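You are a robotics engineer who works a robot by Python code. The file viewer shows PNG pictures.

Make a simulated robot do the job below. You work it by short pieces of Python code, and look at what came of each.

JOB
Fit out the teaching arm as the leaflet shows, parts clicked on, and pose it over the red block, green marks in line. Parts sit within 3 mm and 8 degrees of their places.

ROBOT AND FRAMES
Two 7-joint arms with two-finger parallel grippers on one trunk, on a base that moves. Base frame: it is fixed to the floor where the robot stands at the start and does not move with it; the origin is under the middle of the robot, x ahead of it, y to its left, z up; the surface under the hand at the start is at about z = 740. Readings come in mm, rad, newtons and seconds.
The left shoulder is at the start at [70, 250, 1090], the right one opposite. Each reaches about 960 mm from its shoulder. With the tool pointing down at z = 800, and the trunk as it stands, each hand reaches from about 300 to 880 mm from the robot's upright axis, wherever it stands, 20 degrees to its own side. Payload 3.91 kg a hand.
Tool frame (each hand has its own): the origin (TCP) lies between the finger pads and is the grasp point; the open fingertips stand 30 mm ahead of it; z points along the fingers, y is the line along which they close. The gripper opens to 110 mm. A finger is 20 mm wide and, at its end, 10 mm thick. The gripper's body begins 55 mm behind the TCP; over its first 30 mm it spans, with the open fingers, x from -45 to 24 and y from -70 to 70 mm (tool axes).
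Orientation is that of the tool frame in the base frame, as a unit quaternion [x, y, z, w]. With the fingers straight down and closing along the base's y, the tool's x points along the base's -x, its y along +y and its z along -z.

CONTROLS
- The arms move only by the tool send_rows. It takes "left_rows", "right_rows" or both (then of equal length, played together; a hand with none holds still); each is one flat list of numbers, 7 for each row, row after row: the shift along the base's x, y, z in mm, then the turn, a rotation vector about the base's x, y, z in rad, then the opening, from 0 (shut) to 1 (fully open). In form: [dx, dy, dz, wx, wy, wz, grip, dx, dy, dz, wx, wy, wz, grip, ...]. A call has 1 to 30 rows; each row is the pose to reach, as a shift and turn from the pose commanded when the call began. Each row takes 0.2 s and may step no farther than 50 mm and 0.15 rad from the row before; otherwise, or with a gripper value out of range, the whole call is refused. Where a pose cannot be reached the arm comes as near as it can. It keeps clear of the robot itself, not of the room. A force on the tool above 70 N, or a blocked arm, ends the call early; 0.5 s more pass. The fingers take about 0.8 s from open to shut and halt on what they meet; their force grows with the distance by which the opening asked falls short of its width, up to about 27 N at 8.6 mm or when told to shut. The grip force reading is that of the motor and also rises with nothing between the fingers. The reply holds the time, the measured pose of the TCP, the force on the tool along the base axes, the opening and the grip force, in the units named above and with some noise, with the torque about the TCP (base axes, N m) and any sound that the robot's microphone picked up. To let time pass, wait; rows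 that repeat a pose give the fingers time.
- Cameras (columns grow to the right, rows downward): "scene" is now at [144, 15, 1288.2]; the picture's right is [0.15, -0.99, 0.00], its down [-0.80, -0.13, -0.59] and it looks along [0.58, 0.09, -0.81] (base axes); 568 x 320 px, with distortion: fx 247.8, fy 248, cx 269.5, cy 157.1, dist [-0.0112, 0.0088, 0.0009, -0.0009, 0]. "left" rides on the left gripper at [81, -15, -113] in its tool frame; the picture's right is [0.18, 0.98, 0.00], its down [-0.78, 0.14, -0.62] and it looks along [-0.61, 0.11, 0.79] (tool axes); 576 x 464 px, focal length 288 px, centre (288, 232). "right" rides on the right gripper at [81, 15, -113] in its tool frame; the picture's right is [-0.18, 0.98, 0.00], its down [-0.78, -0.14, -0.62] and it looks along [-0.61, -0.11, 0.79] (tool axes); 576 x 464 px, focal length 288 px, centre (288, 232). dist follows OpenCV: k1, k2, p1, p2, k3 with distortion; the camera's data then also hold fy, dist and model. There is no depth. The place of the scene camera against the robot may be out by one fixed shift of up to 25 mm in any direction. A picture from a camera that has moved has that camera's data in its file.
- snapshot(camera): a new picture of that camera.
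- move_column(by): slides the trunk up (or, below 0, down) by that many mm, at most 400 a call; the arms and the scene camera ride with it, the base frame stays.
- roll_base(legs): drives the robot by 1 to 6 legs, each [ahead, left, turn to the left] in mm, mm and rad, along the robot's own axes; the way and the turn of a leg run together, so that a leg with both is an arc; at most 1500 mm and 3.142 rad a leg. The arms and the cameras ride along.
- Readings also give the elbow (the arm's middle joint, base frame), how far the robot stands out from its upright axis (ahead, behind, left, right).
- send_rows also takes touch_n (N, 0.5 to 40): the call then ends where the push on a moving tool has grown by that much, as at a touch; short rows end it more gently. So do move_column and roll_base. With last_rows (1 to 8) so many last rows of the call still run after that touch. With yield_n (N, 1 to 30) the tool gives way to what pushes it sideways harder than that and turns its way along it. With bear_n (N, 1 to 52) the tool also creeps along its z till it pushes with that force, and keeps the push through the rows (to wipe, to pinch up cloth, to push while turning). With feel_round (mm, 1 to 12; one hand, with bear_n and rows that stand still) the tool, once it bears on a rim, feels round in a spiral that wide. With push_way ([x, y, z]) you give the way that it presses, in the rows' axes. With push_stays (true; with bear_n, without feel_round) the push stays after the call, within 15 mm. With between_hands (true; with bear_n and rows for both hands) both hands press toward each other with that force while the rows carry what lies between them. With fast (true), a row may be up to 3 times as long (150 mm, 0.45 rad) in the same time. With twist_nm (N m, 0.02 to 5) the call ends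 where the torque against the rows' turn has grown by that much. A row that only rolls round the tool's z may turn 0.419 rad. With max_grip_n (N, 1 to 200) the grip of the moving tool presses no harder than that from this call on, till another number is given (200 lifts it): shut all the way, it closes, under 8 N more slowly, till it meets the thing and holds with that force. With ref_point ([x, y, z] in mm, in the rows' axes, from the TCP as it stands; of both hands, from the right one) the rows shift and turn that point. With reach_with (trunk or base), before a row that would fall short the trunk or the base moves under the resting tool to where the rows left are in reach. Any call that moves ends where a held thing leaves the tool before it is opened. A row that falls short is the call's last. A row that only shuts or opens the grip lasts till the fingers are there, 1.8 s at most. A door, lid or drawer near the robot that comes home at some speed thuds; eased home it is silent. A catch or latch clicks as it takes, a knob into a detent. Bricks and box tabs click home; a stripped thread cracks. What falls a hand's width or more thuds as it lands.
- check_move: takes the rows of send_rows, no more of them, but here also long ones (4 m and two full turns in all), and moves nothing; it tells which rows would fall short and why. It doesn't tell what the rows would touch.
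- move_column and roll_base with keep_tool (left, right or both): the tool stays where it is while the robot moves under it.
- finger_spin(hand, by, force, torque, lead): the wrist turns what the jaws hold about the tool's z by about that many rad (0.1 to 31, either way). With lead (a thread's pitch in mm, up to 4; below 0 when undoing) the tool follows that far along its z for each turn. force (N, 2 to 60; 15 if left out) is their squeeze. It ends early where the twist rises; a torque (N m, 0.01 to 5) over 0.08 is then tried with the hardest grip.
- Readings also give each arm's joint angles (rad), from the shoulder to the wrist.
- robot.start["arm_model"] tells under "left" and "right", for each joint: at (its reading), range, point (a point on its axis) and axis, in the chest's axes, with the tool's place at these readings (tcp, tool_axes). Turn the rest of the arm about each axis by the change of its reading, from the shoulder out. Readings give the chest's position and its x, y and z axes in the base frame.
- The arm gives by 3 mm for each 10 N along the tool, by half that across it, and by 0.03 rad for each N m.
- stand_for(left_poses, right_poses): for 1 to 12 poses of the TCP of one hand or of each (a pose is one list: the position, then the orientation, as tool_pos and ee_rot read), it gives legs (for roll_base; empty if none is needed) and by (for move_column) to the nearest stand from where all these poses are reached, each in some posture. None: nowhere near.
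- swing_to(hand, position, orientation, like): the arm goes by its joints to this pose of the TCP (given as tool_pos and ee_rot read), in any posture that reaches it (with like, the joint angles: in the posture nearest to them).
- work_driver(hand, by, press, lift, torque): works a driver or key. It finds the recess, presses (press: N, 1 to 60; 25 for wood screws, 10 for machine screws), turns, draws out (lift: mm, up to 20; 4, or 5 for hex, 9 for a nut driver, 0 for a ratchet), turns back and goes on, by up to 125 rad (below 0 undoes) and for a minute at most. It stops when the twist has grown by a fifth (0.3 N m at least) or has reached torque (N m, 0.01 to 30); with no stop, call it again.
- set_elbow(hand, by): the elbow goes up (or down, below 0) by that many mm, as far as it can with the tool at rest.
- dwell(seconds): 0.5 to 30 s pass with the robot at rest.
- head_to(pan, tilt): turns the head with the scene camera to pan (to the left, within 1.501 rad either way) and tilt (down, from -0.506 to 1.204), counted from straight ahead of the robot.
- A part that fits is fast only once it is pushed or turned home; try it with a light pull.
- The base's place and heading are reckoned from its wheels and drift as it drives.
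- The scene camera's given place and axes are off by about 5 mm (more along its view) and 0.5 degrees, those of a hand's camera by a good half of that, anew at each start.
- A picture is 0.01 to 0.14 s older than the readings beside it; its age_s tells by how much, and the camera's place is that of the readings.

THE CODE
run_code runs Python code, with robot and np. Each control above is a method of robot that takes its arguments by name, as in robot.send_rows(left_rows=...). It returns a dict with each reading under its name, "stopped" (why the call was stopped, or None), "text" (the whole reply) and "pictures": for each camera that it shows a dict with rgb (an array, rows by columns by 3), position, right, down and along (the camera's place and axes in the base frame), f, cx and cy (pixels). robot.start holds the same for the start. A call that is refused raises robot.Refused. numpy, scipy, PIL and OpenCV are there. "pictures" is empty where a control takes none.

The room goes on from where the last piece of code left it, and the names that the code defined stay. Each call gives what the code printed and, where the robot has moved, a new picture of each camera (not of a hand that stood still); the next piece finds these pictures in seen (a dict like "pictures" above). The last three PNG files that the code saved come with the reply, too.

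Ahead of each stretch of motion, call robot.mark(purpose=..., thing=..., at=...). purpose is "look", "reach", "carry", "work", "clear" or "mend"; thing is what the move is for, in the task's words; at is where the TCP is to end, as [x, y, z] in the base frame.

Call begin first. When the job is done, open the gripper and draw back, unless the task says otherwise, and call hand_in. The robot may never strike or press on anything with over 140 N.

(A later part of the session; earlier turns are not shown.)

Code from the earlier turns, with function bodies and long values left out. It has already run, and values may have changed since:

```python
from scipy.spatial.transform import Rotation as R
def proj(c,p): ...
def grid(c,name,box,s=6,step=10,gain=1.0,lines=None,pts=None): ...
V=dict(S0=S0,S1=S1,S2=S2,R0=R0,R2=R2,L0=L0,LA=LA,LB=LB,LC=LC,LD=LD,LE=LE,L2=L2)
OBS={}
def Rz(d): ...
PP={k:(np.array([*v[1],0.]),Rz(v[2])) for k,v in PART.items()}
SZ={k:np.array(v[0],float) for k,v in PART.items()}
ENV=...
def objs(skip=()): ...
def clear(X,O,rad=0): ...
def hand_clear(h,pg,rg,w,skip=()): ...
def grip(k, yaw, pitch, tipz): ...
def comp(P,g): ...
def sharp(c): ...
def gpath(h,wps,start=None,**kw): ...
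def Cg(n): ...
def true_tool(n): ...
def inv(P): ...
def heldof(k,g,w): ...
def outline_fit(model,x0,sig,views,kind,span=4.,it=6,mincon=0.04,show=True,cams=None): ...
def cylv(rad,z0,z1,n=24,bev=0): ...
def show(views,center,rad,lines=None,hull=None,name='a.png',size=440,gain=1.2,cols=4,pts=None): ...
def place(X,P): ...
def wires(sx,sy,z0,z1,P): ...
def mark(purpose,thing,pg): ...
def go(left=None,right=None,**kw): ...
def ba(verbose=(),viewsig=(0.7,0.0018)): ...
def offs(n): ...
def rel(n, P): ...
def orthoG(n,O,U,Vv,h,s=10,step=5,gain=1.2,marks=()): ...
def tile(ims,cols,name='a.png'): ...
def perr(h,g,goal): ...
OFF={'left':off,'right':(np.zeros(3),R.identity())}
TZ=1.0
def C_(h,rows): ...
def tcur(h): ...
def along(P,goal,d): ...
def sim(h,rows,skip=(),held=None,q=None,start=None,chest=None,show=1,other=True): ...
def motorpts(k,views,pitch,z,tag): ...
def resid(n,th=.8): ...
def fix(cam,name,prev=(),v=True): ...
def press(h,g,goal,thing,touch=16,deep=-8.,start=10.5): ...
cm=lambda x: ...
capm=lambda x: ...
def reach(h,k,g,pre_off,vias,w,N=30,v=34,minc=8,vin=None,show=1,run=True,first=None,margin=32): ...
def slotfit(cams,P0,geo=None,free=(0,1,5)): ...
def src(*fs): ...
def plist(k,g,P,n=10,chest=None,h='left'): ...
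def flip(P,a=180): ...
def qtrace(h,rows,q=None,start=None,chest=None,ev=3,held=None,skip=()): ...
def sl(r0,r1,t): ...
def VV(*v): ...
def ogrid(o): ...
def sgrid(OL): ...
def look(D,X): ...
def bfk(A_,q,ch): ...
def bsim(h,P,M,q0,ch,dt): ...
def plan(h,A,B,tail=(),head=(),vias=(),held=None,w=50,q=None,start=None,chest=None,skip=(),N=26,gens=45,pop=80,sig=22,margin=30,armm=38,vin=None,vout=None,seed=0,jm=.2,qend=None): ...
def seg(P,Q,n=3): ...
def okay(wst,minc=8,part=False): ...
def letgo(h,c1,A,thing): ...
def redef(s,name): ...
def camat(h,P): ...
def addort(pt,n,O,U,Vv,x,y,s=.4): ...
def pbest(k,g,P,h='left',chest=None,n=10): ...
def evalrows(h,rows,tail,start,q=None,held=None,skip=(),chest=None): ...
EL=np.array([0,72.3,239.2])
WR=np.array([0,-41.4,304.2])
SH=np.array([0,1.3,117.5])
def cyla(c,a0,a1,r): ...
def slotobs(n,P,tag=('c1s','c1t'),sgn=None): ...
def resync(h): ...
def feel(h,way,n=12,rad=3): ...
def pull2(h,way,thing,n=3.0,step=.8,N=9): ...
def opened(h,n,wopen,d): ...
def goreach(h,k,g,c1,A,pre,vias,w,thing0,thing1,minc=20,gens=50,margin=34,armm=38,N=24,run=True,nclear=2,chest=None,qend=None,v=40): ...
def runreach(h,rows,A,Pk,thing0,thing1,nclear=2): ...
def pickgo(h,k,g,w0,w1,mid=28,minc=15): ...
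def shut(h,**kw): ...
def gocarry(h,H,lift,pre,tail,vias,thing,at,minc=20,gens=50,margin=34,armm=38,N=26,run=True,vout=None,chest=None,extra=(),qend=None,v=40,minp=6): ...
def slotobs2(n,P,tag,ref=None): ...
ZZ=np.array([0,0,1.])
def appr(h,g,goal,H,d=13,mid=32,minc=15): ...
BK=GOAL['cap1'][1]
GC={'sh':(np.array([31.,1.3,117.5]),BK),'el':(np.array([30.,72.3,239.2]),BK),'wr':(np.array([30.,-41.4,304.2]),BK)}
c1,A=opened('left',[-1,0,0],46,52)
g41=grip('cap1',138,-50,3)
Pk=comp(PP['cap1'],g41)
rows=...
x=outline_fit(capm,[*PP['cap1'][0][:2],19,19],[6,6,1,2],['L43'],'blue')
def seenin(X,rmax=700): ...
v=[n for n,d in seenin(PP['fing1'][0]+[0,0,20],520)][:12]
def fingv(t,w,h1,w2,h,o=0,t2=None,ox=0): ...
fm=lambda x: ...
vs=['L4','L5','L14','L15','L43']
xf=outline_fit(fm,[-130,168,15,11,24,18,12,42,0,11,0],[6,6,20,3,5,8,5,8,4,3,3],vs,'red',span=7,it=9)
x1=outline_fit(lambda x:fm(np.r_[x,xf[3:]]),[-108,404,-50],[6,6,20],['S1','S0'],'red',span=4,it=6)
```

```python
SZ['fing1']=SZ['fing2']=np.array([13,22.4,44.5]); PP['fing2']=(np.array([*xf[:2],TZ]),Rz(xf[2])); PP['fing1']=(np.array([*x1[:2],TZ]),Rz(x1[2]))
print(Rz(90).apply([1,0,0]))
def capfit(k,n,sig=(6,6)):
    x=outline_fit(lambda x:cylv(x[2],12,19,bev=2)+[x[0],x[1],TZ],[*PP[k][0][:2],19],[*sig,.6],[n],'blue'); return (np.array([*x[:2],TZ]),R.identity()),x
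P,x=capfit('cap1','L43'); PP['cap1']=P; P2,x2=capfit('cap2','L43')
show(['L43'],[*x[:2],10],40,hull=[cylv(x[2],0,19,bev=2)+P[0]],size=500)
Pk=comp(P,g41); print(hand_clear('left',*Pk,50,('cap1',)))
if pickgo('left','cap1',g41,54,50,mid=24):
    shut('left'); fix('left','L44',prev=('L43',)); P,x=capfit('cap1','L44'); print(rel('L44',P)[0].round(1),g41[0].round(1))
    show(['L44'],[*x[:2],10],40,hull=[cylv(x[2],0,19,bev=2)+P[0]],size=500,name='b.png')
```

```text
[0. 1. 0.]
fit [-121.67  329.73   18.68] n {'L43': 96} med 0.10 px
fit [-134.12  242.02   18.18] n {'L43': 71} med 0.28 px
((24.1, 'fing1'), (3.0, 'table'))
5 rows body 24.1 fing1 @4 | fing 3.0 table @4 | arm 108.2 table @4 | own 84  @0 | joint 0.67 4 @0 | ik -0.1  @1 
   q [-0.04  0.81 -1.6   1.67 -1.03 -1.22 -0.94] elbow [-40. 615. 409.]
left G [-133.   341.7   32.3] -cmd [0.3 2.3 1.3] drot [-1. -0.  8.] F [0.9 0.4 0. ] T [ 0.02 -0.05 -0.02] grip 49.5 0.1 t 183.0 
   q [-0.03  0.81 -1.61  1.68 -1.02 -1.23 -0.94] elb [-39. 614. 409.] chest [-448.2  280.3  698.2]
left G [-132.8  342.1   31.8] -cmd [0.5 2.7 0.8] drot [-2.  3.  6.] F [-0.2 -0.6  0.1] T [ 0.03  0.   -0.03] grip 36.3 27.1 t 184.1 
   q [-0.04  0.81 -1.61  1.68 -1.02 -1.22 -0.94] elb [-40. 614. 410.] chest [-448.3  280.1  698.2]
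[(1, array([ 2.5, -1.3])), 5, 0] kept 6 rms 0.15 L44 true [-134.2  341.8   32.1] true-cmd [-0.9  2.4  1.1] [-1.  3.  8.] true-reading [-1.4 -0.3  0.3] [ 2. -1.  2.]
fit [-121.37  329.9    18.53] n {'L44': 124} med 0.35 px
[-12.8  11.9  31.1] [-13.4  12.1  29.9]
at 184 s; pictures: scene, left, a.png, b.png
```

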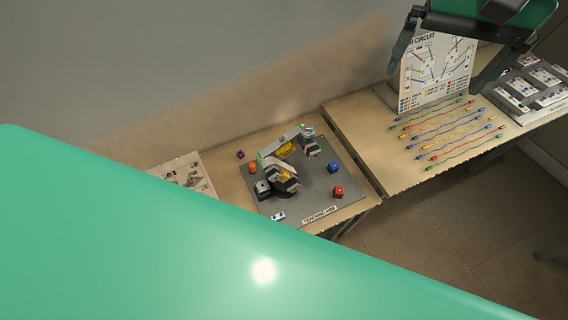

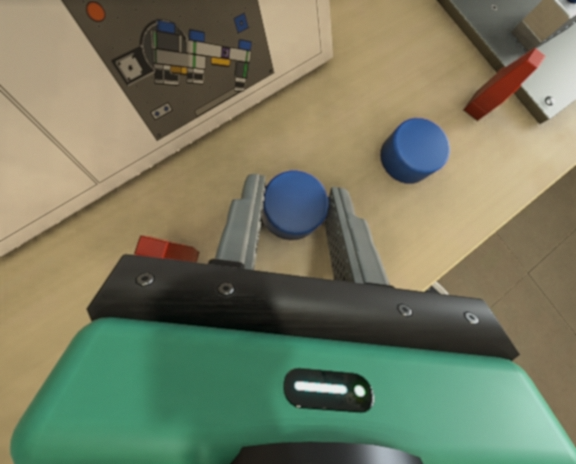

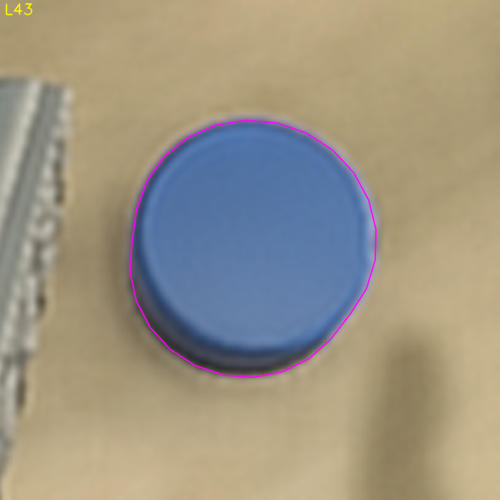

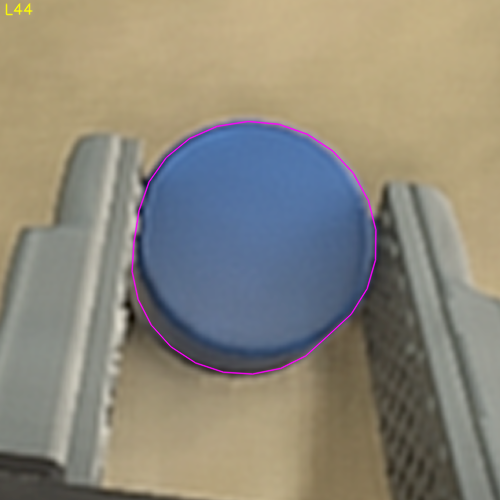

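```python
g41=rel('L44',P); print(inv(g41)[0].round(1)); H=heldof('cap1',g41,37); c0=tcur('left')
def capgoal(Gc,fy,g): 
    gs=grip('cap1',fy,-50,3); x0=g[1].apply([0,0,1]); x1=gs[1].apply([0,0,1]); return (Gc[0],Gc[1]*R.from_euler('z',np.arctan2(x1[1],x1[0])-np.arctan2(x0[1],x0[0])))
Gf=capgoal(GC['sh'],160,g41); Pf=comp(Gf,g41); print(Pf[0].round(1),Pf[1].as_matrix().T.round(2))
T_={k:v[0]+[8,0,0] for k,v in GC.items()}
for off,tl in(([20,0,0],0),([25,30,30],8),([25,45,10],8),([28,45,25],10),([30,50,45],15),([25,-35,20],8)):
    Pv=(Pf[0]+off,R.from_rotvec([0,-np.radians(tl),0])*Pf[1]); c=camat('left',Pv); print(off,tl,Pv[1].apply([0,0,1]).round(2),{k:proj(c,v).round(0).tolist() for k,v in T_.items()},hand_clear('left',*Pv,38,('cap1',)),clear(Pv[0]+Pv[1].apply([[0,0,-190.]]),objs(('cap1',)),48))
```

```text
[-12.4   0.4  33.4]
[ 62.1   7.7 133.8] [[ 0.76 -0.22 -0.61]
 [-0.   -0.94  0.34]
 [-0.65 -0.26 -0.72]]
[20, 0, 0] 0 [-0.65 -0.26 -0.72] {'sh': [289.0, 214.0], 'el': [216.0, 449.0], 'wr': [434.0, 505.0]} ((28.4, 'wall'), (26.0, 'base')) (30.1, 'wall')
[25, 30, 30] 8 [-0.54 -0.26 -0.8 ] {'sh': [320.0, 180.0], 'el': [261.0, 391.0], 'wr': [484.0, 456.0]} ((35.8, 'wall'), (32.5, 'base')) (45.3, 'wall')
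[25, 45, 10] 8 [-0.54 -0.26 -0.8 ] {'sh': [347.0, 201.0], 'el': [295.0, 422.0], 'wr': [523.0, 489.0]} ((35.8, 'wall'), (32.0, 'base')) (45.3, 'wall')
[28, 45, 25] 10 [-0.51 -0.26 -0.82] {'sh': [340.0, 188.0], 'el': [289.0, 396.0], 'wr': [515.0, 462.0]} ((34.2, 'wall'), (35.7, 'base')) (47.7, 'wall')
[30, 50, 45] 15 [-0.44 -0.26 -0.86] {'sh': [338.0, 175.0], 'el': [292.0, 365.0], 'wr': [521.0, 432.0]} ((36.4, 'wall'), (44.8, 'base')) (59.6, 'wall')
[25, -35, 20] 8 [-0.54 -0.26 -0.8 ] {'sh': [233.0, 210.0], 'el': [141.0, 450.0], 'wr': [385.0, 521.0]} ((35.8, 'wall'), (34.4, 'base')) (45.3, 'wall')
at 184 s; pictures: none, as the robot has not moved
```

```python
for off,tl in(([30,40,75],12),([30,50,80],18),([30,60,90],22),([28,30,65],8),([30,30,60],15)):
    Pv=(Pf[0]+off,R.from_rotvec([0,-np.radians(tl),0])*Pf[1]); c=camat('left',Pv); print(off,tl,c['position'].round(0),{k:proj(c,v).round(0).tolist() for k,v in T_.items()},hand_clear('left',*Pv,38,('cap1',)),clear(Pv[0]+Pv[1].apply([[0,0,-190.]]),objs(('cap1',)),48))
print(seenin(GC['sh'][0]),seenin(GC['el'][0]),seenin(GC['wr'][0]))
Pv=(Pf[0]+[30,35,72],R.from_rotvec([0,-np.radians(10),0])*Pf[1])
v2=VV(((-40,200,200),sl(c0[1],Pv[1],.4)),((80,150,230),sl(c0[1],Pv[1],.8)))
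rows,ok=gocarry('left',H,[0,0,40],Pv,seg(Pv,along(Pf,Gf,18),3)+[Pf],v2,'first blue cap',Pf[0],run=False,margin=38,armm=40,gens=60)
```

```text
[30, 40, 75] 12 [223.  77. 263.] {'sh': [314.0, 141.0], 'el': [262.0, 313.0], 'wr': [469.0, 373.0]} ((33.7, 'wall'), (53.0, 'fore')) (51.1, 'wall')
[30, 50, 80] 18 [217.  87. 281.] {'sh': [324.0, 148.0], 'el': [278.0, 309.0], 'wr': [495.0, 369.0]} ((39.5, 'wall'), (50.2, 'fore')) (68.2, 'wall')
[30, 60, 90] 22 [212.  97. 300.] {'sh': [331.0, 148.0], 'el': [291.0, 295.0], 'wr': [510.0, 352.0]} ((38.8, 'fore'), (44.0, 'fore')) (80.1, 'wall')
[28, 30, 65] 8 [224.  67. 243.] {'sh': [306.0, 143.0], 'el': [248.0, 328.0], 'wr': [454.0, 388.0]} ((32.8, 'wall'), (52.5, 'base')) (42.3, 'wall')
[30, 30, 60] 15 [220.  67. 254.] {'sh': [308.0, 164.0], 'el': [252.0, 347.0], 'wr': [476.0, 413.0]} ((36.4, 'wall'), (49.9, 'base')) (59.6, 'wall')
[('S0', 477), ('S1', 539), ('R0', 251), ('R2', 448), ('R3', 481), ('L3', 451), ('L18', 275), ('L19', 256), ('L20', 246), ('L21', 288), ('L24', 231), ('L25', 219), ('L26', 219), ('L35', 199), ('L36', 193), ('L37', 190)] [('S0', 397), ('S1', 434), ('S2', 623), ('R0', 161), ('R2', 358), ('S3', 666), ('R3', 349), ('L3', 340), ('S4', 663), ('L24', 264), ('L25', 250), ('L26', 250), ('L30', 179), ('L31', 151), ('L32', 144), ('L35', 214), ('L36', 207), ('L37', 203)] [('S0', 313), ('S1', 404), ('S2', 594), ('R2', 296), ('S3', 634), ('R3', 354), ('L3', 312), ('S4', 631), ('L24', 250), ('L25', 236), ('L26', 236), ('L30', 275), ('L31', 247), ('L32', 240), ('L35', 323), ('L36', 317), ('L37', 314), ('L40', 260), ('L41', 223), ('L42', 215)]
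  plan: len 9110 hand 30 arm 79 joint 0 dq 1980 min hand 26 arm 32 own 87 joint 0.42 [ 0.69  0.51 -1.11  1.02  1.76 -1.23 -2.33]
15 rows body 32.0 fing1 @0 | fing 15.4 table @0 | arm 45.5 wall @14 | own 87  @0 | joint 0.37 4 @5 | ik -0.0  @0 | part 11.4 table @0 
   q [ 0.73  0.72 -1.13  1.37  1.64 -1.2  -2.14] elbow [102. 435. 470.]
6 rows body 33.4 wall @0 | fing 6.0 base @5 | arm 45.7 wall @0 | own 200  @5 | joint 0.67 7 @5 | ik -0.0  @0 | part 2.0 base @5 
   q [ 0.69  0.5  -1.11  1.02  1.76 -1.24 -2.33] elbow [ 66. 371. 428.]
[[-134.0, 342.0, 55.0], [-112.0, 317.0, 99.0], [-69.0, 268.0, 137.0], [-24.0, 220.0, 175.0], [19.0, 169.0, 211.0], [65.0, 130.0, 220.0], [86.0, 76.0, 213.0], [92.0, 43.0, 206.0]]
at 184 s; pictures: none, as the robot has not moved
```

```python
mark('carry','first blue cap',Pf[0]); go(left=C_('left',rows))
fix('left','L45'); grid(sharp(Cg('L45')),'a.png',(0,0,576,464),2,50,pts=list(T_.values()))
```

```text
left G [ 92.7  38.3 207.2] -cmd [-0.3 -2.   2.5] drot [-1. -3.  2.] F [-0.3  0.1  0.4] T [-0.01  0.03 -0.02] grip 36.3 27.2 t 187.7 
   q [ 0.72  0.72 -1.11  1.38  1.62 -1.2  -2.13] elb [100. 432. 469.] chest [-447.3  279.4  698.9]
[(6, array([0.4, 0.5])), 0] kept 6 rms 0.11 L45 true [ 93.   38.4 206.1] true-cmd [ 0.1 -1.9  1.4] [ 0. -4.  2.] true-reading [ 0.3  0.1 -1.1] [ 1. -1.  0.]
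at 188 s; pictures: scene, left, a.png
```

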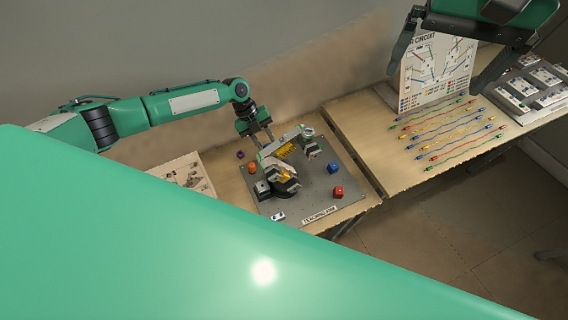

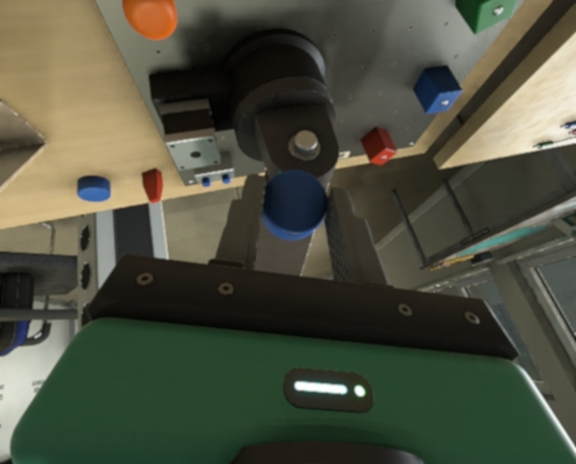

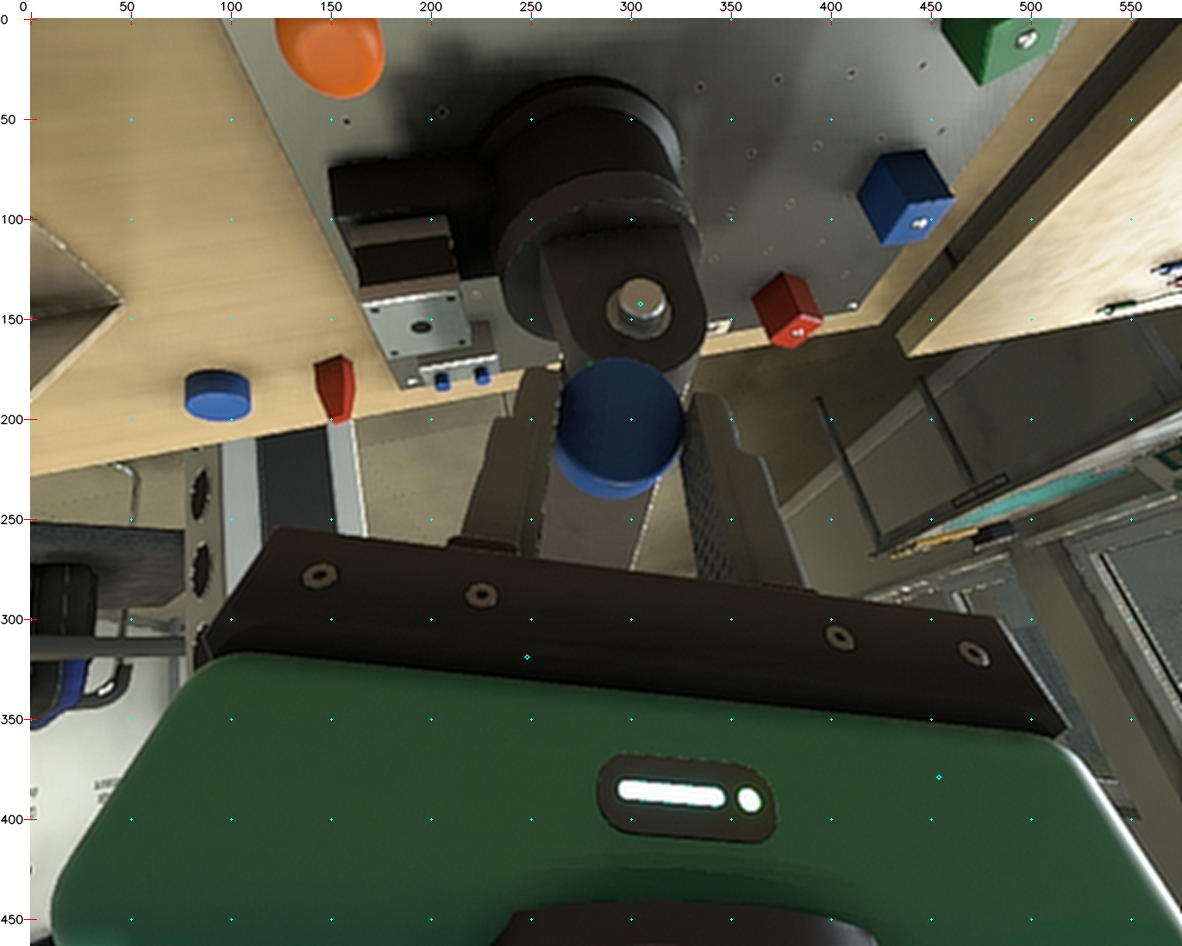

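```python
print([p for p in OBS if p.startswith('mB')]); motorpts('motorB',['L45'],32,40,'mBf'); ba(('L45',)); resid('L45',.5); OFF['left']=offs('L45')
LB=np.array([0,1.,0])
tile([orthoG('L45',[a,1.3,116.8],LB,ZZ,36,s=6,marks=m) for a,m in((28,[(13,),(33,)]),(31,[(13,),(33,)]),(34,[(13,),(33,)]),(36,[(7,)]),(39,[(7,)]),(42,[(7,)]))],3)
```

```text
['mB', 'mBf0', 'mBf1', 'mBf2', 'mBf3', 'mBf4']
L45 9 rms 0.11 [-0.5 -0.2 -0.3] [ 0.2 -0.1  0.2] sd [0.5 0.5 0.6]
{}
L45 true [ 93.2  38.6 206.2] true-cmd [ 0.2 -1.7  1.6] [ 0. -4.  2.] true-reading [ 0.5  0.3 -1. ] [ 1. -1. -0.]
at 188 s; pictures: a.png
```

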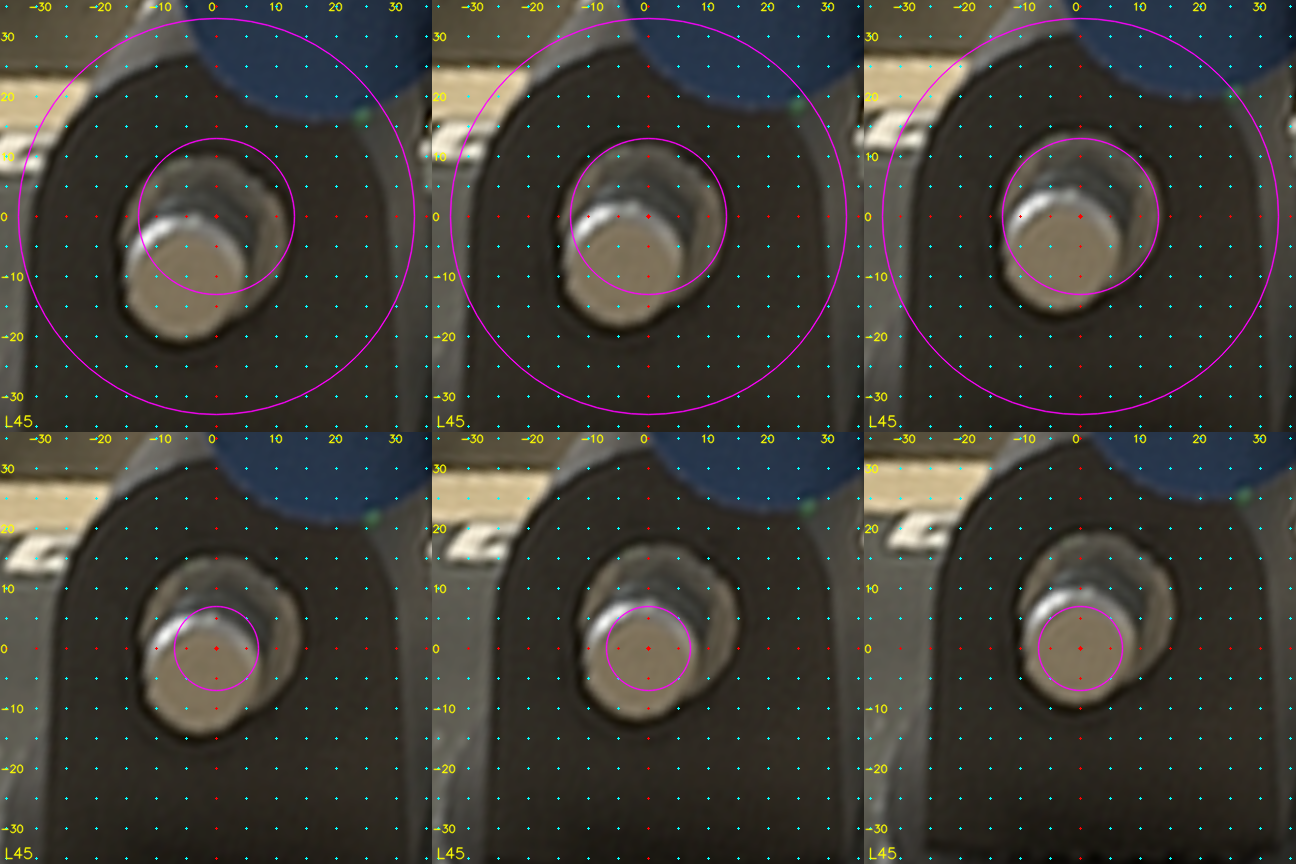

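```python
GC['sh']=(np.array([36.3,1.4,116.7]),BK); goal7=capgoal(GC['sh'],160,g41); Pf=comp(goal7,g41)
ENV['base'][2]=cyla(SH,0,33.5,30); ENV['base'][3]=('box',np.array([16.5,1.3,94]),np.array([16.5,30,22]),np.eye(3)); ENV['studs'].append(cyla(SH,33,43,9))
c=tcur('left'); wps=[(Pf[0]+[21,8,22],sl(c[1],Pf[1],.75)),along(Pf,goal7,14)]
rows=gpath('left',wps,start=c,v=22); q,wst=sim('left',rows,start=c,held=H)
if okay(wst,20,True):
    go(left=C_('left',rows)); fix('left','L46',prev=('L45',)); motorpts('motorB',['L46'],32,40,'mBf'); ba(('L46',)); resid('L46',.6); OFF['left']=offs('L46'); perr('left',g41,goal7)
    tile([orthoG('L46',[a,1.4,116.7],LB,ZZ,36,s=6,marks=m) for a,m in((33,[(13,),(30,)]),(50,[(19,)]),(69,[(19,)]))],3)
```

```text
6 rows body 27.7 wall @3 | fing 14.3 studs @5 | arm 29.5 wall @3 | own 199  @5 | joint 0.62 7 @5 | ik -0.1  @0 | part 11.1 studs @4 
   q [ 0.7   0.49 -1.09  0.96  1.76 -1.27 -2.38] elbow [ 67. 362. 430.]
left G [ 81.   10.1 130.9] -cmd [-0.1  0.7 -0.6] drot [-2. -2.  1.] F [ 0.8 -0.1  0.2] T [0.01 0.   0.  ] grip 36.3 26.8 t 189.3 
   q [ 0.69  0.5  -1.08  0.99  1.74 -1.27 -2.37] elb [ 66. 374. 427.] chest [-447.4  278.9  698.9]
[(6, array([ 1. , -0.1])), 0, 1] kept 7 rms 0.26 L46 true [ 80.9  10.5 131.6] true-cmd [-0.2  1.   0.2] [ 1. -4.  1.] true-reading [-0.2  0.3  0.8] [ 3. -3.  0.]
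L46 11 rms 0.28 [-0.5 -0.1  0.1] [ 0.2 -1.2  0.7] sd [0.4 0.4 0.4]
{'mBf2': array([-0.9, -0.6])}
L46 true [ 80.9  10.5 131.7] true-cmd [-0.2  1.   0.3] [ 1. -5.  1.] true-reading [-0.1  0.4  0.8] [ 3. -3.  0.]
   part vs seat (seat axes): [ 2.3  2.1 13.5] rot [ 0.1 -0.1  0.1]
at 189 s; pictures: scene, left, a.png
```

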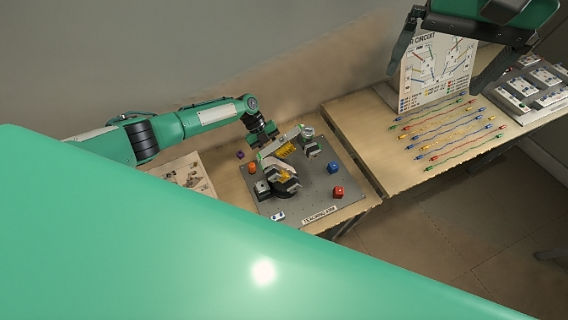

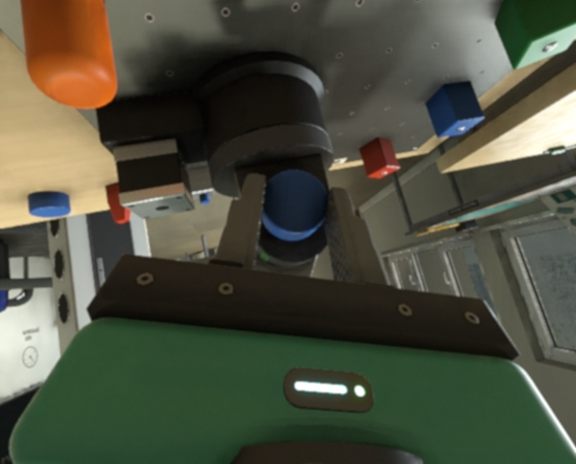

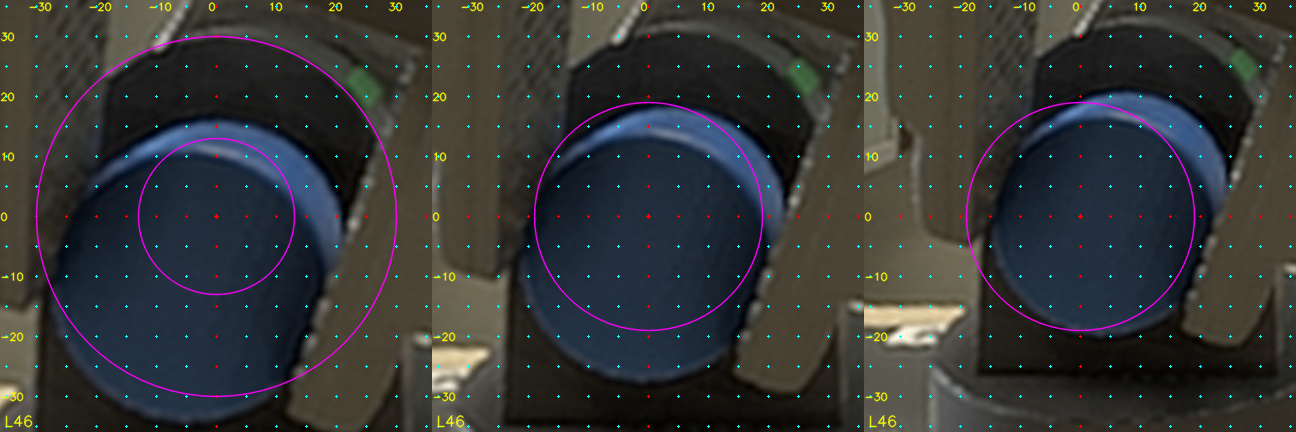

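```python
def fit(h,g,goal,thing,touch=12,start=10.5,deep=-8):
    r=press(h,g,goal,thing,touch=touch,deep=deep,start=start)
    if 'snap' not in r['text'] and 'click' not in r['text']:
        r=feel(h,-goal[1].apply([0,0,1]),n=12,rad=4); perr(h,g,goal)
    return 'snap' in r['text'] or 'click' in r['text']
ok=fit('left',g41,goal7,'first blue cap')
off0=OFF['left']; fix('left','L47',prev=('L46',)); print(comp(inv(goal7),comp(true_tool('L47'),inv(g41)))[0].round(1)); OFF['left']=off0
```

```text
part vs seat (seat axes): [ 2.3  2.1 13.5] rot [ 0.1 -0.1  0.1]
  >> heard: snap
  >> stopped in row 8 (left hand): the force on the tool changed by as much as was asked; the commanded pose now lies on the row's line, as far along as the tool got
left G [ 67.2   6.2 133.9] -cmd [ 0.  -0.5  1.1] drot [  0. -10.   0.] F [ 2.7 -1.2  0.3] T [-0.01 -0.1   0.  ] grip 36.3 27.1 t 191.7 
   q [ 0.69  0.52 -1.1   1.04  1.75 -1.24 -2.33] elb [ 70. 374. 429.] chest [-447.7  278.2  698.3]
   part vs seat (seat axes): [ 0.   0.  -0.4] rot [ 0.  0. -0.]
[(5, array([-1.8,  0.3])), 0, 4] kept 9 rms 0.48 L47 true [ 67.2   7.4 133.7] true-cmd [-0.1  0.7  1. ] [  3. -10.   1.] true-reading [-0.1  1.2 -0.1] [ 3. -1.  0.]
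[-0.6 -0.1 -0. ]
at 192 s; pictures: scene, left
```

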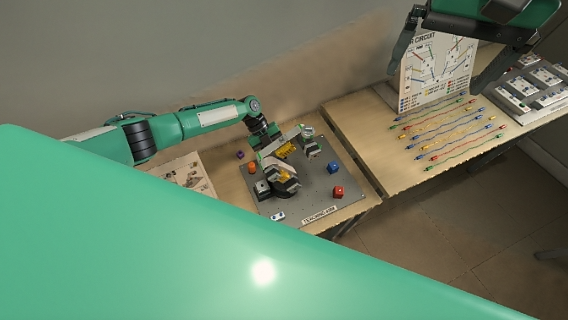

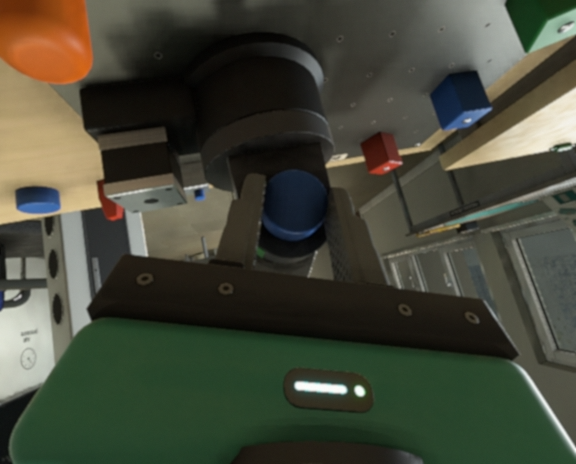

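```python
pull2('left',[1,0,0],'first blue cap')
PP['cap1']=goal7; ENV['studs']=ENV['studs'][:-1]; PP['cap2']=P2
ENV['fore'][3]=cyla(EL,26,39,10); ENV['fore'][4]=cyla(WR,26,39,10)
c=tcur('left'); c1=(c[0],c[1],52/110); A=(c[0]+[20,12,42],R.from_rotvec([0,-.07,0])*c[1],52/110)
g42=grip('cap2',125,-50,3); Pk=comp(PP['cap2'],g42); pre=(Pk[0]+[-8,10,55],Pk[1]); print(hand_clear('left',*Pk,52,('cap2',)))
rows,q=goreach('left','cap2',g42,c1,A,pre,VV(((85,140,225),sl(A[1],Pk[1],.25)),((-40,200,190),sl(A[1],Pk[1],.65))),54,'first blue cap','second blue cap',run=False,margin=38,armm=40,gens=60)
sim('left',rows[:3],start=c,skip=('cap1',)); sim('left',rows[:3],start=c);
```

```text
>> stopped in row 7 (left hand): the force on the tool changed by as much as was asked; the commanded pose now lies on the row's line, as far along as the tool got
left G [ 67.6   6.1 133.7] -cmd [ 0.  -0.6  0.9] drot [ 3.  4. -4.] F [-0.3  0.5  3. ] T [-0.06  0.02 -0.12] grip 36.3 27.2 t 193.6 
   q [ 0.69  0.51 -1.1   1.02  1.75 -1.25 -2.34] elb [ 68. 374. 425.] chest [-448.9  278.3  698.4]
   moved along the stud 0.3 held
((30.8, 'table'), (3.0, 'table'))
  plan: len 10681 hand 24 arm 29 joint 0 dq 2103 min hand 26 arm 35 own 66 joint 0.43 [ 0.08  0.75 -1.62  1.67 -1.   -1.06 -1.12]
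15 rows body 31.5 fore @3 | fing 20.8 cap1 @0 | arm 37.7 wall @0 | own 66  @14 | joint 0.38 4 @8 | ik -0.0  @0 
   q [ 0.06  0.84 -1.63  1.87 -0.97 -1.12 -1.22] elbow [-15. 598. 416.]
5 rows body 30.8 table @4 | fing 3.0 table @4 | arm 105.0 fing1 @4 | own 67  @0 | joint 0.66 4 @0 | ik -0.1  @1 
   q [ 0.08  0.75 -1.62  1.67 -1.   -1.05 -1.12] elbow [-29. 576. 393.]
[[67.0, 8.0, 133.0], [87.0, 23.0, 178.0], [89.0, 78.0, 205.0], [78.0, 129.0, 220.0], [37.0, 161.0, 219.0], [-17.0, 192.0, 187.0], [-70.0, 219.0, 149.0], [-123.0, 249.0, 109.0], [-152.0, 267.0, 86.0]]
3 rows body 34.4 wall @2 | fing 6.8 base @0 | arm 36.6 wall @1 | own 200  @0 | joint 0.65 7 @0 | ik -0.1  @0 
   q [ 0.72  0.62 -1.11  1.21  1.69 -1.23 -2.22] elbow [ 89. 403. 452.]
3 rows body 34.4 wall @2 | fing 6.0 cap1 @1 | arm 36.6 wall @1 | own 200  @0 | joint 0.65 7 @0 | ik -0.1  @0 
   q [ 0.72  0.62 -1.11  1.21  1.69 -1.23 -2.22] elbow [ 89. 403. 452.]
at 194 s; pictures: scene
```

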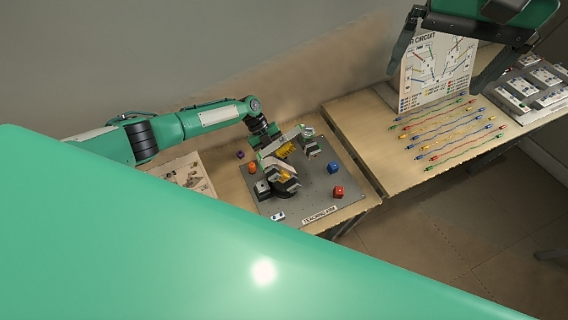

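```python
runreach('left',rows,A,Pk,'first blue cap','second blue cap')
fix('left','L48',prev=('L43',)); P,x=capfit('cap2','L48'); PP['cap2']=P
show(['L48'],[*x[:2],10],40,hull=[cylv(x[2],0,19,bev=2)+P[0]],size=400,name='b.png')
if np.linalg.norm(P[0]-P2[0])<4 and pickgo('left','cap2',g42,52,50,mid=24):
    shut('left'); fix('left','L49',prev=('L48',)); P,x=capfit('cap2','L49'); g42m=rel('L49',P); print(g42m[0].round(1),g42[0].round(1),inv(g42m)[0].round(1))
    show(['L49'],[*x[:2],10],40,hull=[cylv(x[2],0,19,bev=2)+P[0]],size=400,name='a.png')
```

```text
left G [ 80.7  11.6 152.6] -cmd [ 1.3  1.4 -0.9] drot [1. 3. 4.] F [ 0.7 -0.5  0.5] T [-0.02  0.02  0.04] grip 52.1 0.1 t 194.7 
   q [ 0.7   0.55 -1.09  1.08  1.74 -1.26 -2.3 ] elb [ 75. 385. 436.] chest [-448.6  278.5  698.4]
left G [-152.   265.1   88.5] -cmd [ 0.2 -0.7  2.8] drot [-3.  1.  4.] F [0.  0.8 1.1] T [0. 0. 0.] grip 53.6 0.0 t 198.2 
   q [ 0.06  0.84 -1.62  1.88 -0.97 -1.13 -1.22] elb [-15. 601. 416.] chest [-448.7  279.4  698.8]
[(4, array([ 0.9, -1.4])), 4, 0] kept 8 rms 0.10 L48 true [-151.6  266.6   87.4] true-cmd [0.6 0.8 1.8] [-4.  1.  3.] true-reading [ 0.4  1.5 -1. ] [-1. -0. -1.]
fit [-134.    242.07   18.61] n {'L48': 98} med 0.12 px
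5 rows body 30.8 table @4 | fing 3.0 table @4 | arm 104.9 fing1 @4 | own 67  @0 | joint 0.66 4 @0 | ik -0.1  @1 
   q [ 0.07  0.75 -1.62  1.67 -1.   -1.05 -1.13] elbow [-29. 577. 393.]
left G [-143.2  256.1   29.6] -cmd [1.8 0.1 0.4] drot [1. 3. 5.] F [ 0.1  0.4 -0.1] T [ 0.02 -0.    0.01] grip 50.5 0.1 t 199.6 
   q [ 0.06  0.75 -1.6   1.68 -1.   -1.05 -1.14] elb [-33. 577. 392.] chest [-448.8  279.5  698.7]
left G [-143.1  256.4   29.7] -cmd [1.9 0.4 0.5] drot [2. 5. 5.] F [0.1 0.  0.1] T [ 0.   -0.03  0.03] grip 37.0 27.5 t 200.2 
   q [ 0.06  0.75 -1.6   1.68 -1.   -1.05 -1.14] elb [-34. 578. 391.] chest [-448.8  279.5  698.7]
[(1, array([ 0.3, -0.6])), 0, 0] kept 1 rms 0.02 L49 true [-144.4  256.2   29.6] true-cmd [0.6 0.2 0.4] [2. 4. 7.] true-reading [-1.3 -0.2 -0.2] [-0. -1.  2.]
fit [-134.04  241.21   18.55] n {'L49': 125} med 0.36 px
[-10.4  15.   28.6] [-10.3  14.8  29.9] [-10.    0.2  32.4]
at 200 s; pictures: scene, left, b.png, a.png
```

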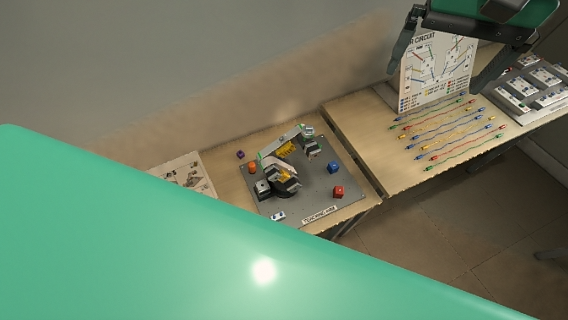

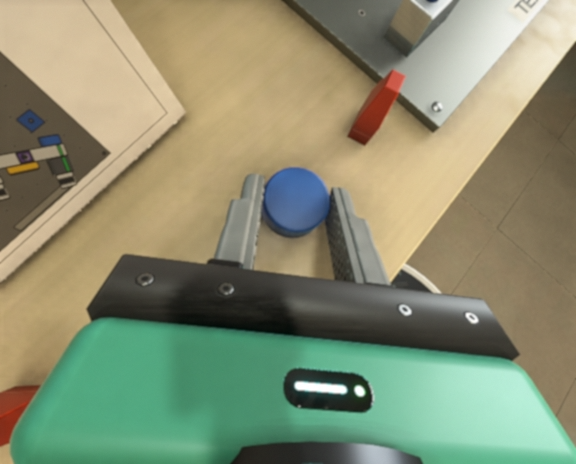

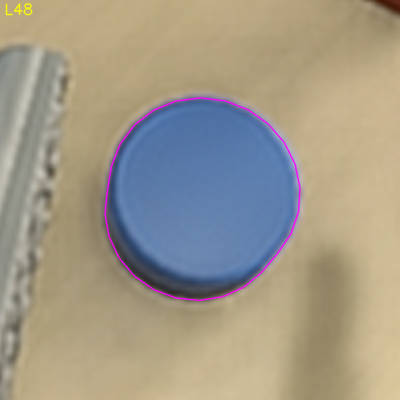

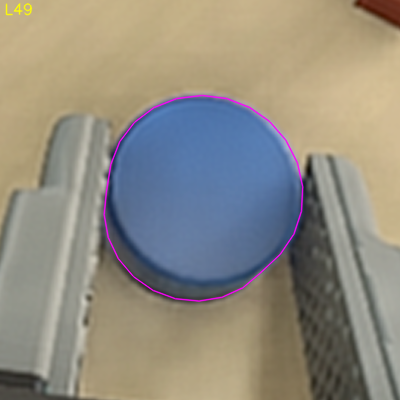

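```python
g42=g42m; H=heldof('cap2',g42,37); c0=tcur('left'); GC['el']=(np.array([32.,72.2,239.1]),BK); GC['wr']=(np.array([32.,-41.3,304.]),BK)
goal8=capgoal(GC['el'],160,g42); Pf=comp(goal8,g42); T_={k:v[0]+[6,0,0] for k,v in GC.items()}
for off,tl in(([30,40,70],10),([30,55,60],10),([30,60,70],12)):
    Pv=(Pf[0]+off,R.from_rotvec([0,-np.radians(tl),0])*Pf[1]); c=camat('left',Pv); print(off,tl,{k:proj(c,v).round(0).tolist() for k,v in T_.items()},hand_clear('left',*Pv,38,('cap2',)))
Pv=(Pf[0]+[30,48,68],R.from_rotvec([0,-np.radians(10),0])*Pf[1])
v2=VV(((-40,200,200),sl(c0[1],Pv[1],.4)),((60,170,290),sl(c0[1],Pv[1],.8)))
rows,ok=gocarry('left',H,[0,0,40],Pv,seg(Pv,along(Pf,goal8,18),3)+[Pf],v2,'second blue cap',Pf[0],margin=38,armm=40,gens=60,minc=25)
if ok: fix('left','L50',prev=('L45',)); grid(sharp(Cg('L50')),'a.png',(0,0,576,464),2,50,pts=list(T_.values()))
```

```text
[30, 40, 70] 10 {'sh': [351.0, 24.0], 'el': [316.0, 140.0], 'wr': [475.0, 185.0]} ((33.6, 'wall'), (64.9, 'fore'))
[30, 55, 60] 10 {'sh': [369.0, 30.0], 'el': [338.0, 148.0], 'wr': [497.0, 193.0]} ((33.6, 'wall'), (64.0, 'fore'))
[30, 60, 70] 12 {'sh': [368.0, 31.0], 'el': [339.0, 141.0], 'wr': [497.0, 183.0]} ((35.1, 'wall'), (72.9, 'fore'))
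  plan: len 7171 hand 16 arm 53 joint 0 dq 1583 min hand 32 arm 33 own 68 joint 0.41 [ 0.75  0.85 -1.18  1.53  1.87 -1.21 -2.11]
14 rows body 33.6 wall @13 | fing 12.9 table @0 | arm 46.7 wall @13 | own 68  @0 | joint 0.36 4 @6 | ik -0.0  @0 | part 11.4 table @0 
   q [ 0.81  1.04 -1.16  1.75  1.78 -1.22 -2.02] elbow [127. 533. 556.]
6 rows body 34.8 wall @0 | fing 6.5 fore @5 | arm 46.9 wall @0 | own 241  @5 | joint 0.77 4 @0 | ik -0.1  @4 | part -1.5 fore @4 
   q [ 0.75  0.85 -1.18  1.53  1.87 -1.21 -2.11] elbow [115. 476. 501.]
[[-144.0, 256.0, 52.0], [-124.0, 244.0, 100.0], [-83.0, 219.0, 144.0], [-40.0, 194.0, 189.0], [4.0, 170.0, 234.0], [47.0, 148.0, 279.0], [83.0, 130.0, 317.0]]
left G [ 91.9 126.9 321.8] -cmd [ 1.9  0.4 -2. ] drot [-2.  2. -1.] F [-0.8  0.2  0.2] T [ 0.04 -0.01  0.01] grip 36.9 26.7 t 204.0 
   q [ 0.8   1.05 -1.15  1.77  1.78 -1.21 -2.02] elb [127. 538. 556.] chest [-447.7  278.8  698.5]
[(3, array([-0.2, -0.8])), 0, 1] kept 4 rms 0.29 L50 true [ 90.9 128.1 322.3] true-cmd [ 0.9  1.7 -1.5] [-0.  2.  1.] true-reading [-1.   1.2  0.5] [2. 1. 2.]
at 204 s; pictures: scene, left, a.png
```

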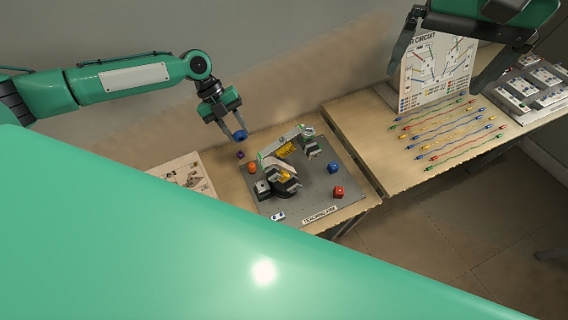

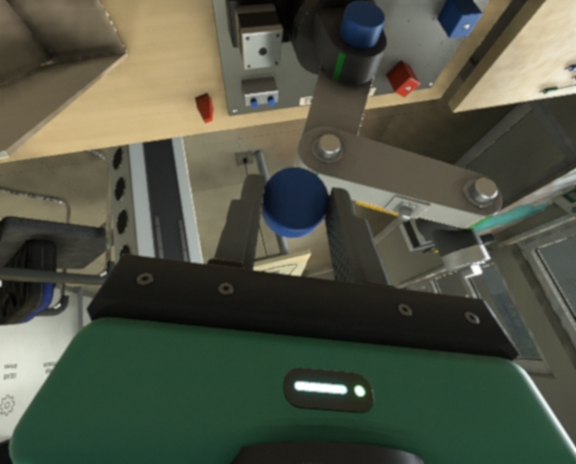

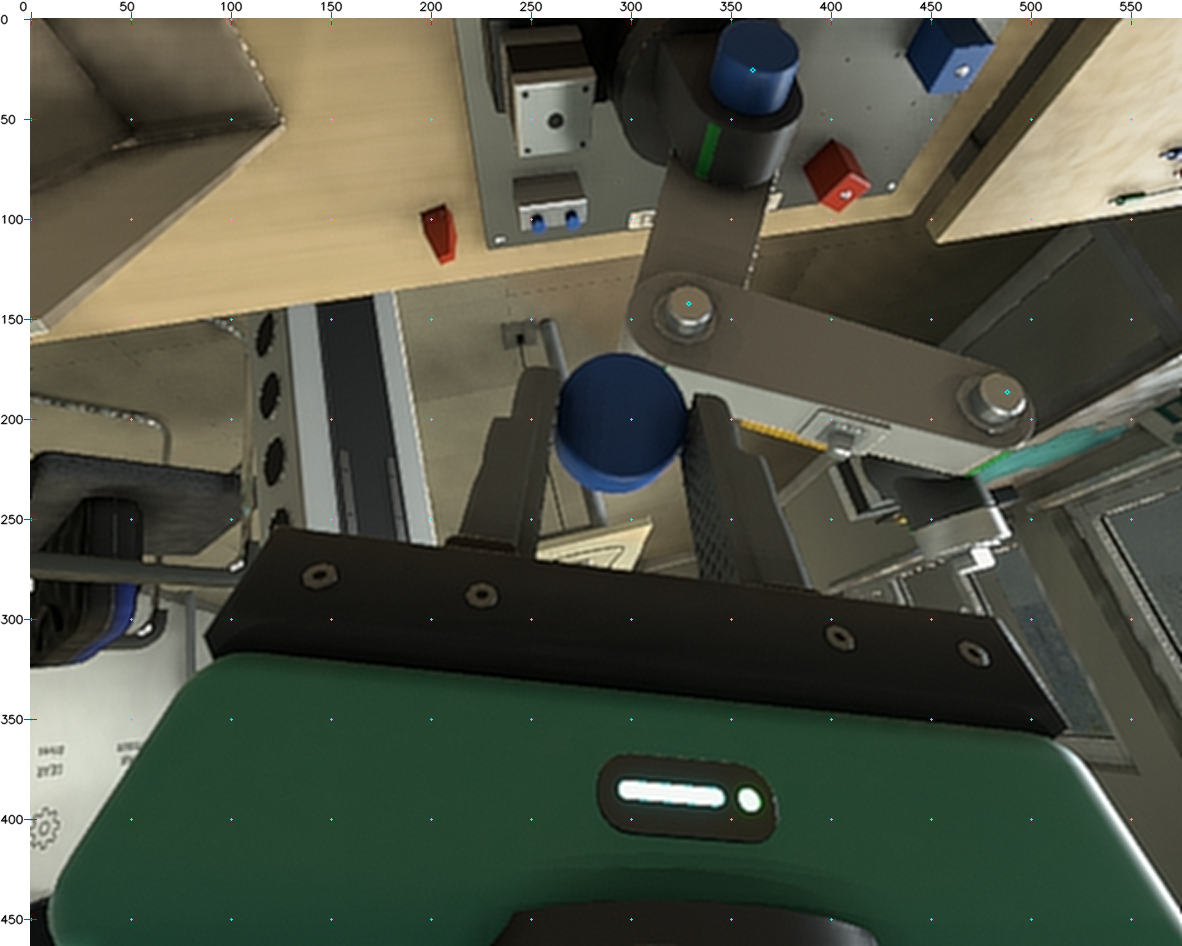

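```python
motorpts('motorB',['L50'],32,40,'mBf'); ba(('L50',)); resid('L50',.5); OFF['left']=offs('L50')
tile([orthoG('L50',[a,*c_[1:]],LB,ZZ,26,s=8,marks=m) for c_ in(GC['el'][0],GC['wr'][0]) for a,m in((27,[(13,),(22,)]),(30,[(13,),(22,)]),(35,[(7.5,)]),(38,[(7.5,)]))],4)
```

```text
L50 7 rms 0.41 [-0.3  0.4 -0.3] [-1.   0.2  1.6] sd [0.6 0.7 0.7]
{'mBf0': array([-1. ,  0.1]), 'mBf1': array([ 0.6, -0.7]), 'mBf3': array([-0.4,  0.3])}
L50 true [ 91.  128.2 322. ] true-cmd [ 1.   1.8 -1.8] [-1.  2.  1.] true-reading [-0.9  1.3  0.2] [1. 0. 2.]
at 204 s; pictures: a.png
```

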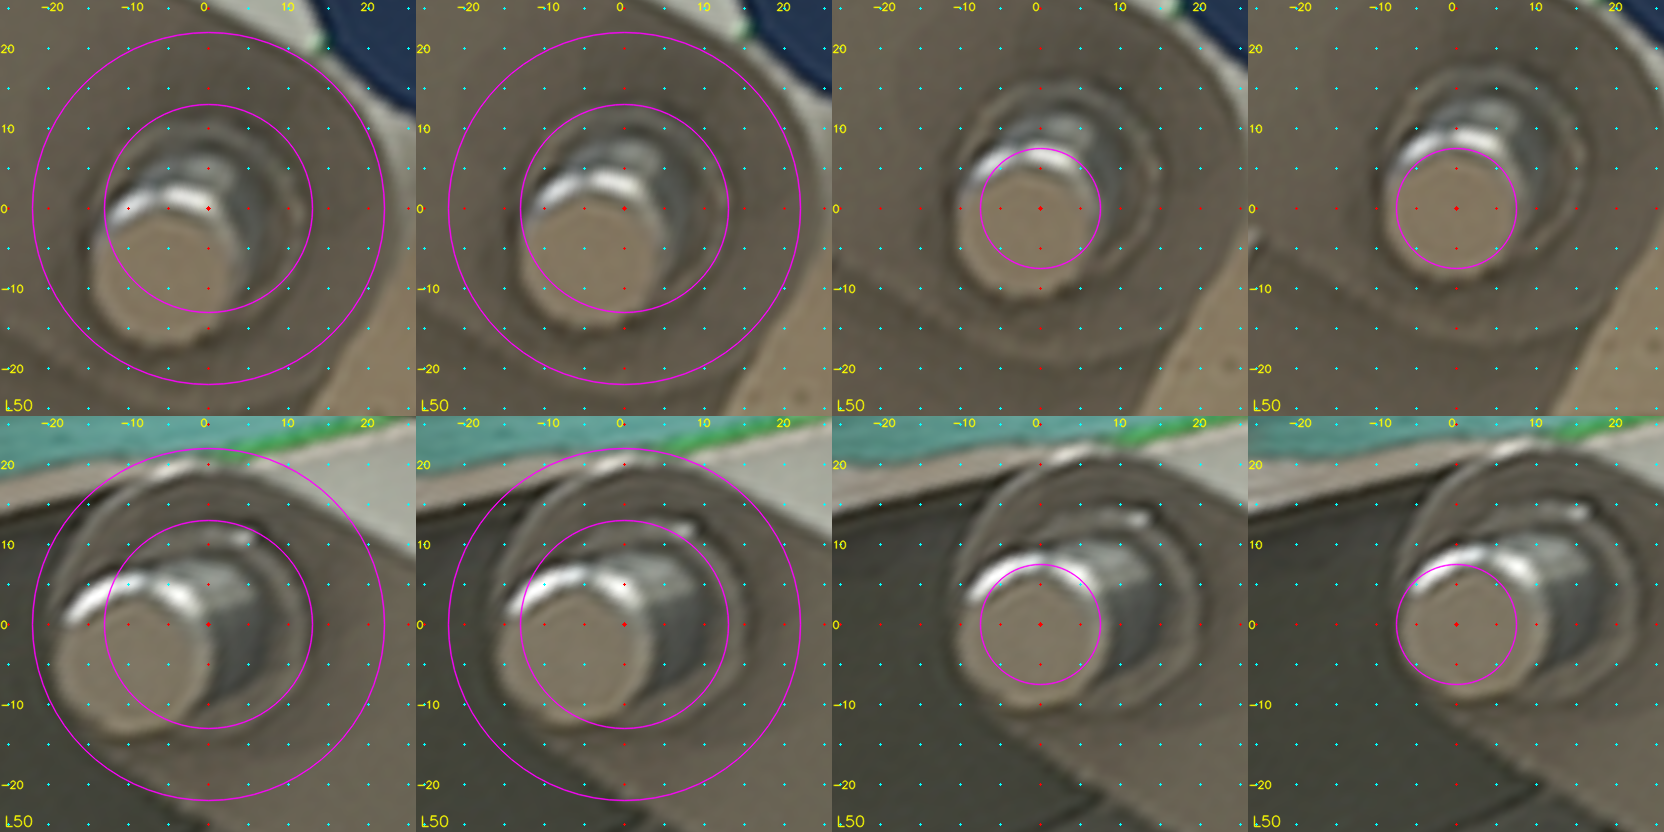

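```python
addort('wbs','L50',[38,*GC['wr'][0][1:]],LB,ZZ,1.5,-1.4); addort('ebs','L50',[38,*GC['el'][0][1:]],LB,ZZ,-.4,-.6)
GC['el']=(np.array([30.5,71.6,238.0]),BK); goal8=capgoal(GC['el'],160,g42); Pf=comp(goal8,g42)
ENV['fore'][3]=cyla(EL,26,37,9); ENV['fore'][4]=cyla(WR,26,37,9)
c=tcur('left'); wps=[(Pf[0]+[21,11,19],sl(c[1],Pf[1],.75)),along(Pf,goal8,14)]
rows=gpath('left',wps,start=c,v=22); q,wst=sim('left',rows,start=c,held=H)
if okay(wst,20,True):
    go(left=C_('left',rows)); fix('left','L51',prev=('L50',)); motorpts('motorB',['L51'],32,40,'mBf'); ba(('L51',)); resid('L51',.6); OFF['left']=offs('L51'); perr('left',g42,goal8)
    tile([orthoG('L51',[a,*GC['wr'][0][1:]],LB,ZZ,26,s=8,marks=m) for a,m in((28,[(13,),(22,)]),(37,[(7.5,)]))]+[orthoG('L51',[28,*GC['el'][0][1:]],LB,ZZ,26,s=8,marks=[(22,)])],3)
```

```text
6 rows body 33.1 wall @0 | fing 13.1 fore @5 | arm 37.7 wall @3 | own 241  @5 | joint 0.77 4 @0 | ik -0.1  @4 | part 11.4 fore @5 
   q [ 0.76  0.84 -1.17  1.49  1.88 -1.23 -2.13] elbow [117. 472. 500.]
left G [ 71.1  76.2 256.1] -cmd [-1.  -0.  -0.7] drot [-3. -2.  2.] F [-0.2 -0.2 -0.6] T [-0.02 -0.04  0.  ] grip 36.9 26.8 t 206.0 
   q [ 0.76  0.85 -1.18  1.52  1.87 -1.22 -2.12] elb [117. 477. 505.] chest [-447.2  278.7  698.9]
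[(1, array([-0.1,  1.9])), 0, 3] kept 3 rms 0.50 L51 true [ 71.1  77.1 255.6] true-cmd [-1.1  0.8 -1.2] [ 0. -1.  3.] true-reading [-0.1  0.8 -0.5] [3. 0. 1.]
L51 5 rms 0.57 [-1.  -0.5 -1.1] [ 1.8 -0.  -0. ] sd [0.6 0.6 0.7]
{'mBf1': array([ 0.7, -1.5])}
L51 true [ 70.8  76.6 255.3] true-cmd [-1.3  0.4 -1.5] [ 0. -2.  3.] true-reading [-0.3  0.4 -0.8] [3. 0. 1.]
   part vs seat (seat axes): [-0.9 -1.1 11.8] rot [-0.2 -0.1  0.1]
at 206 s; pictures: scene, left, a.png
```

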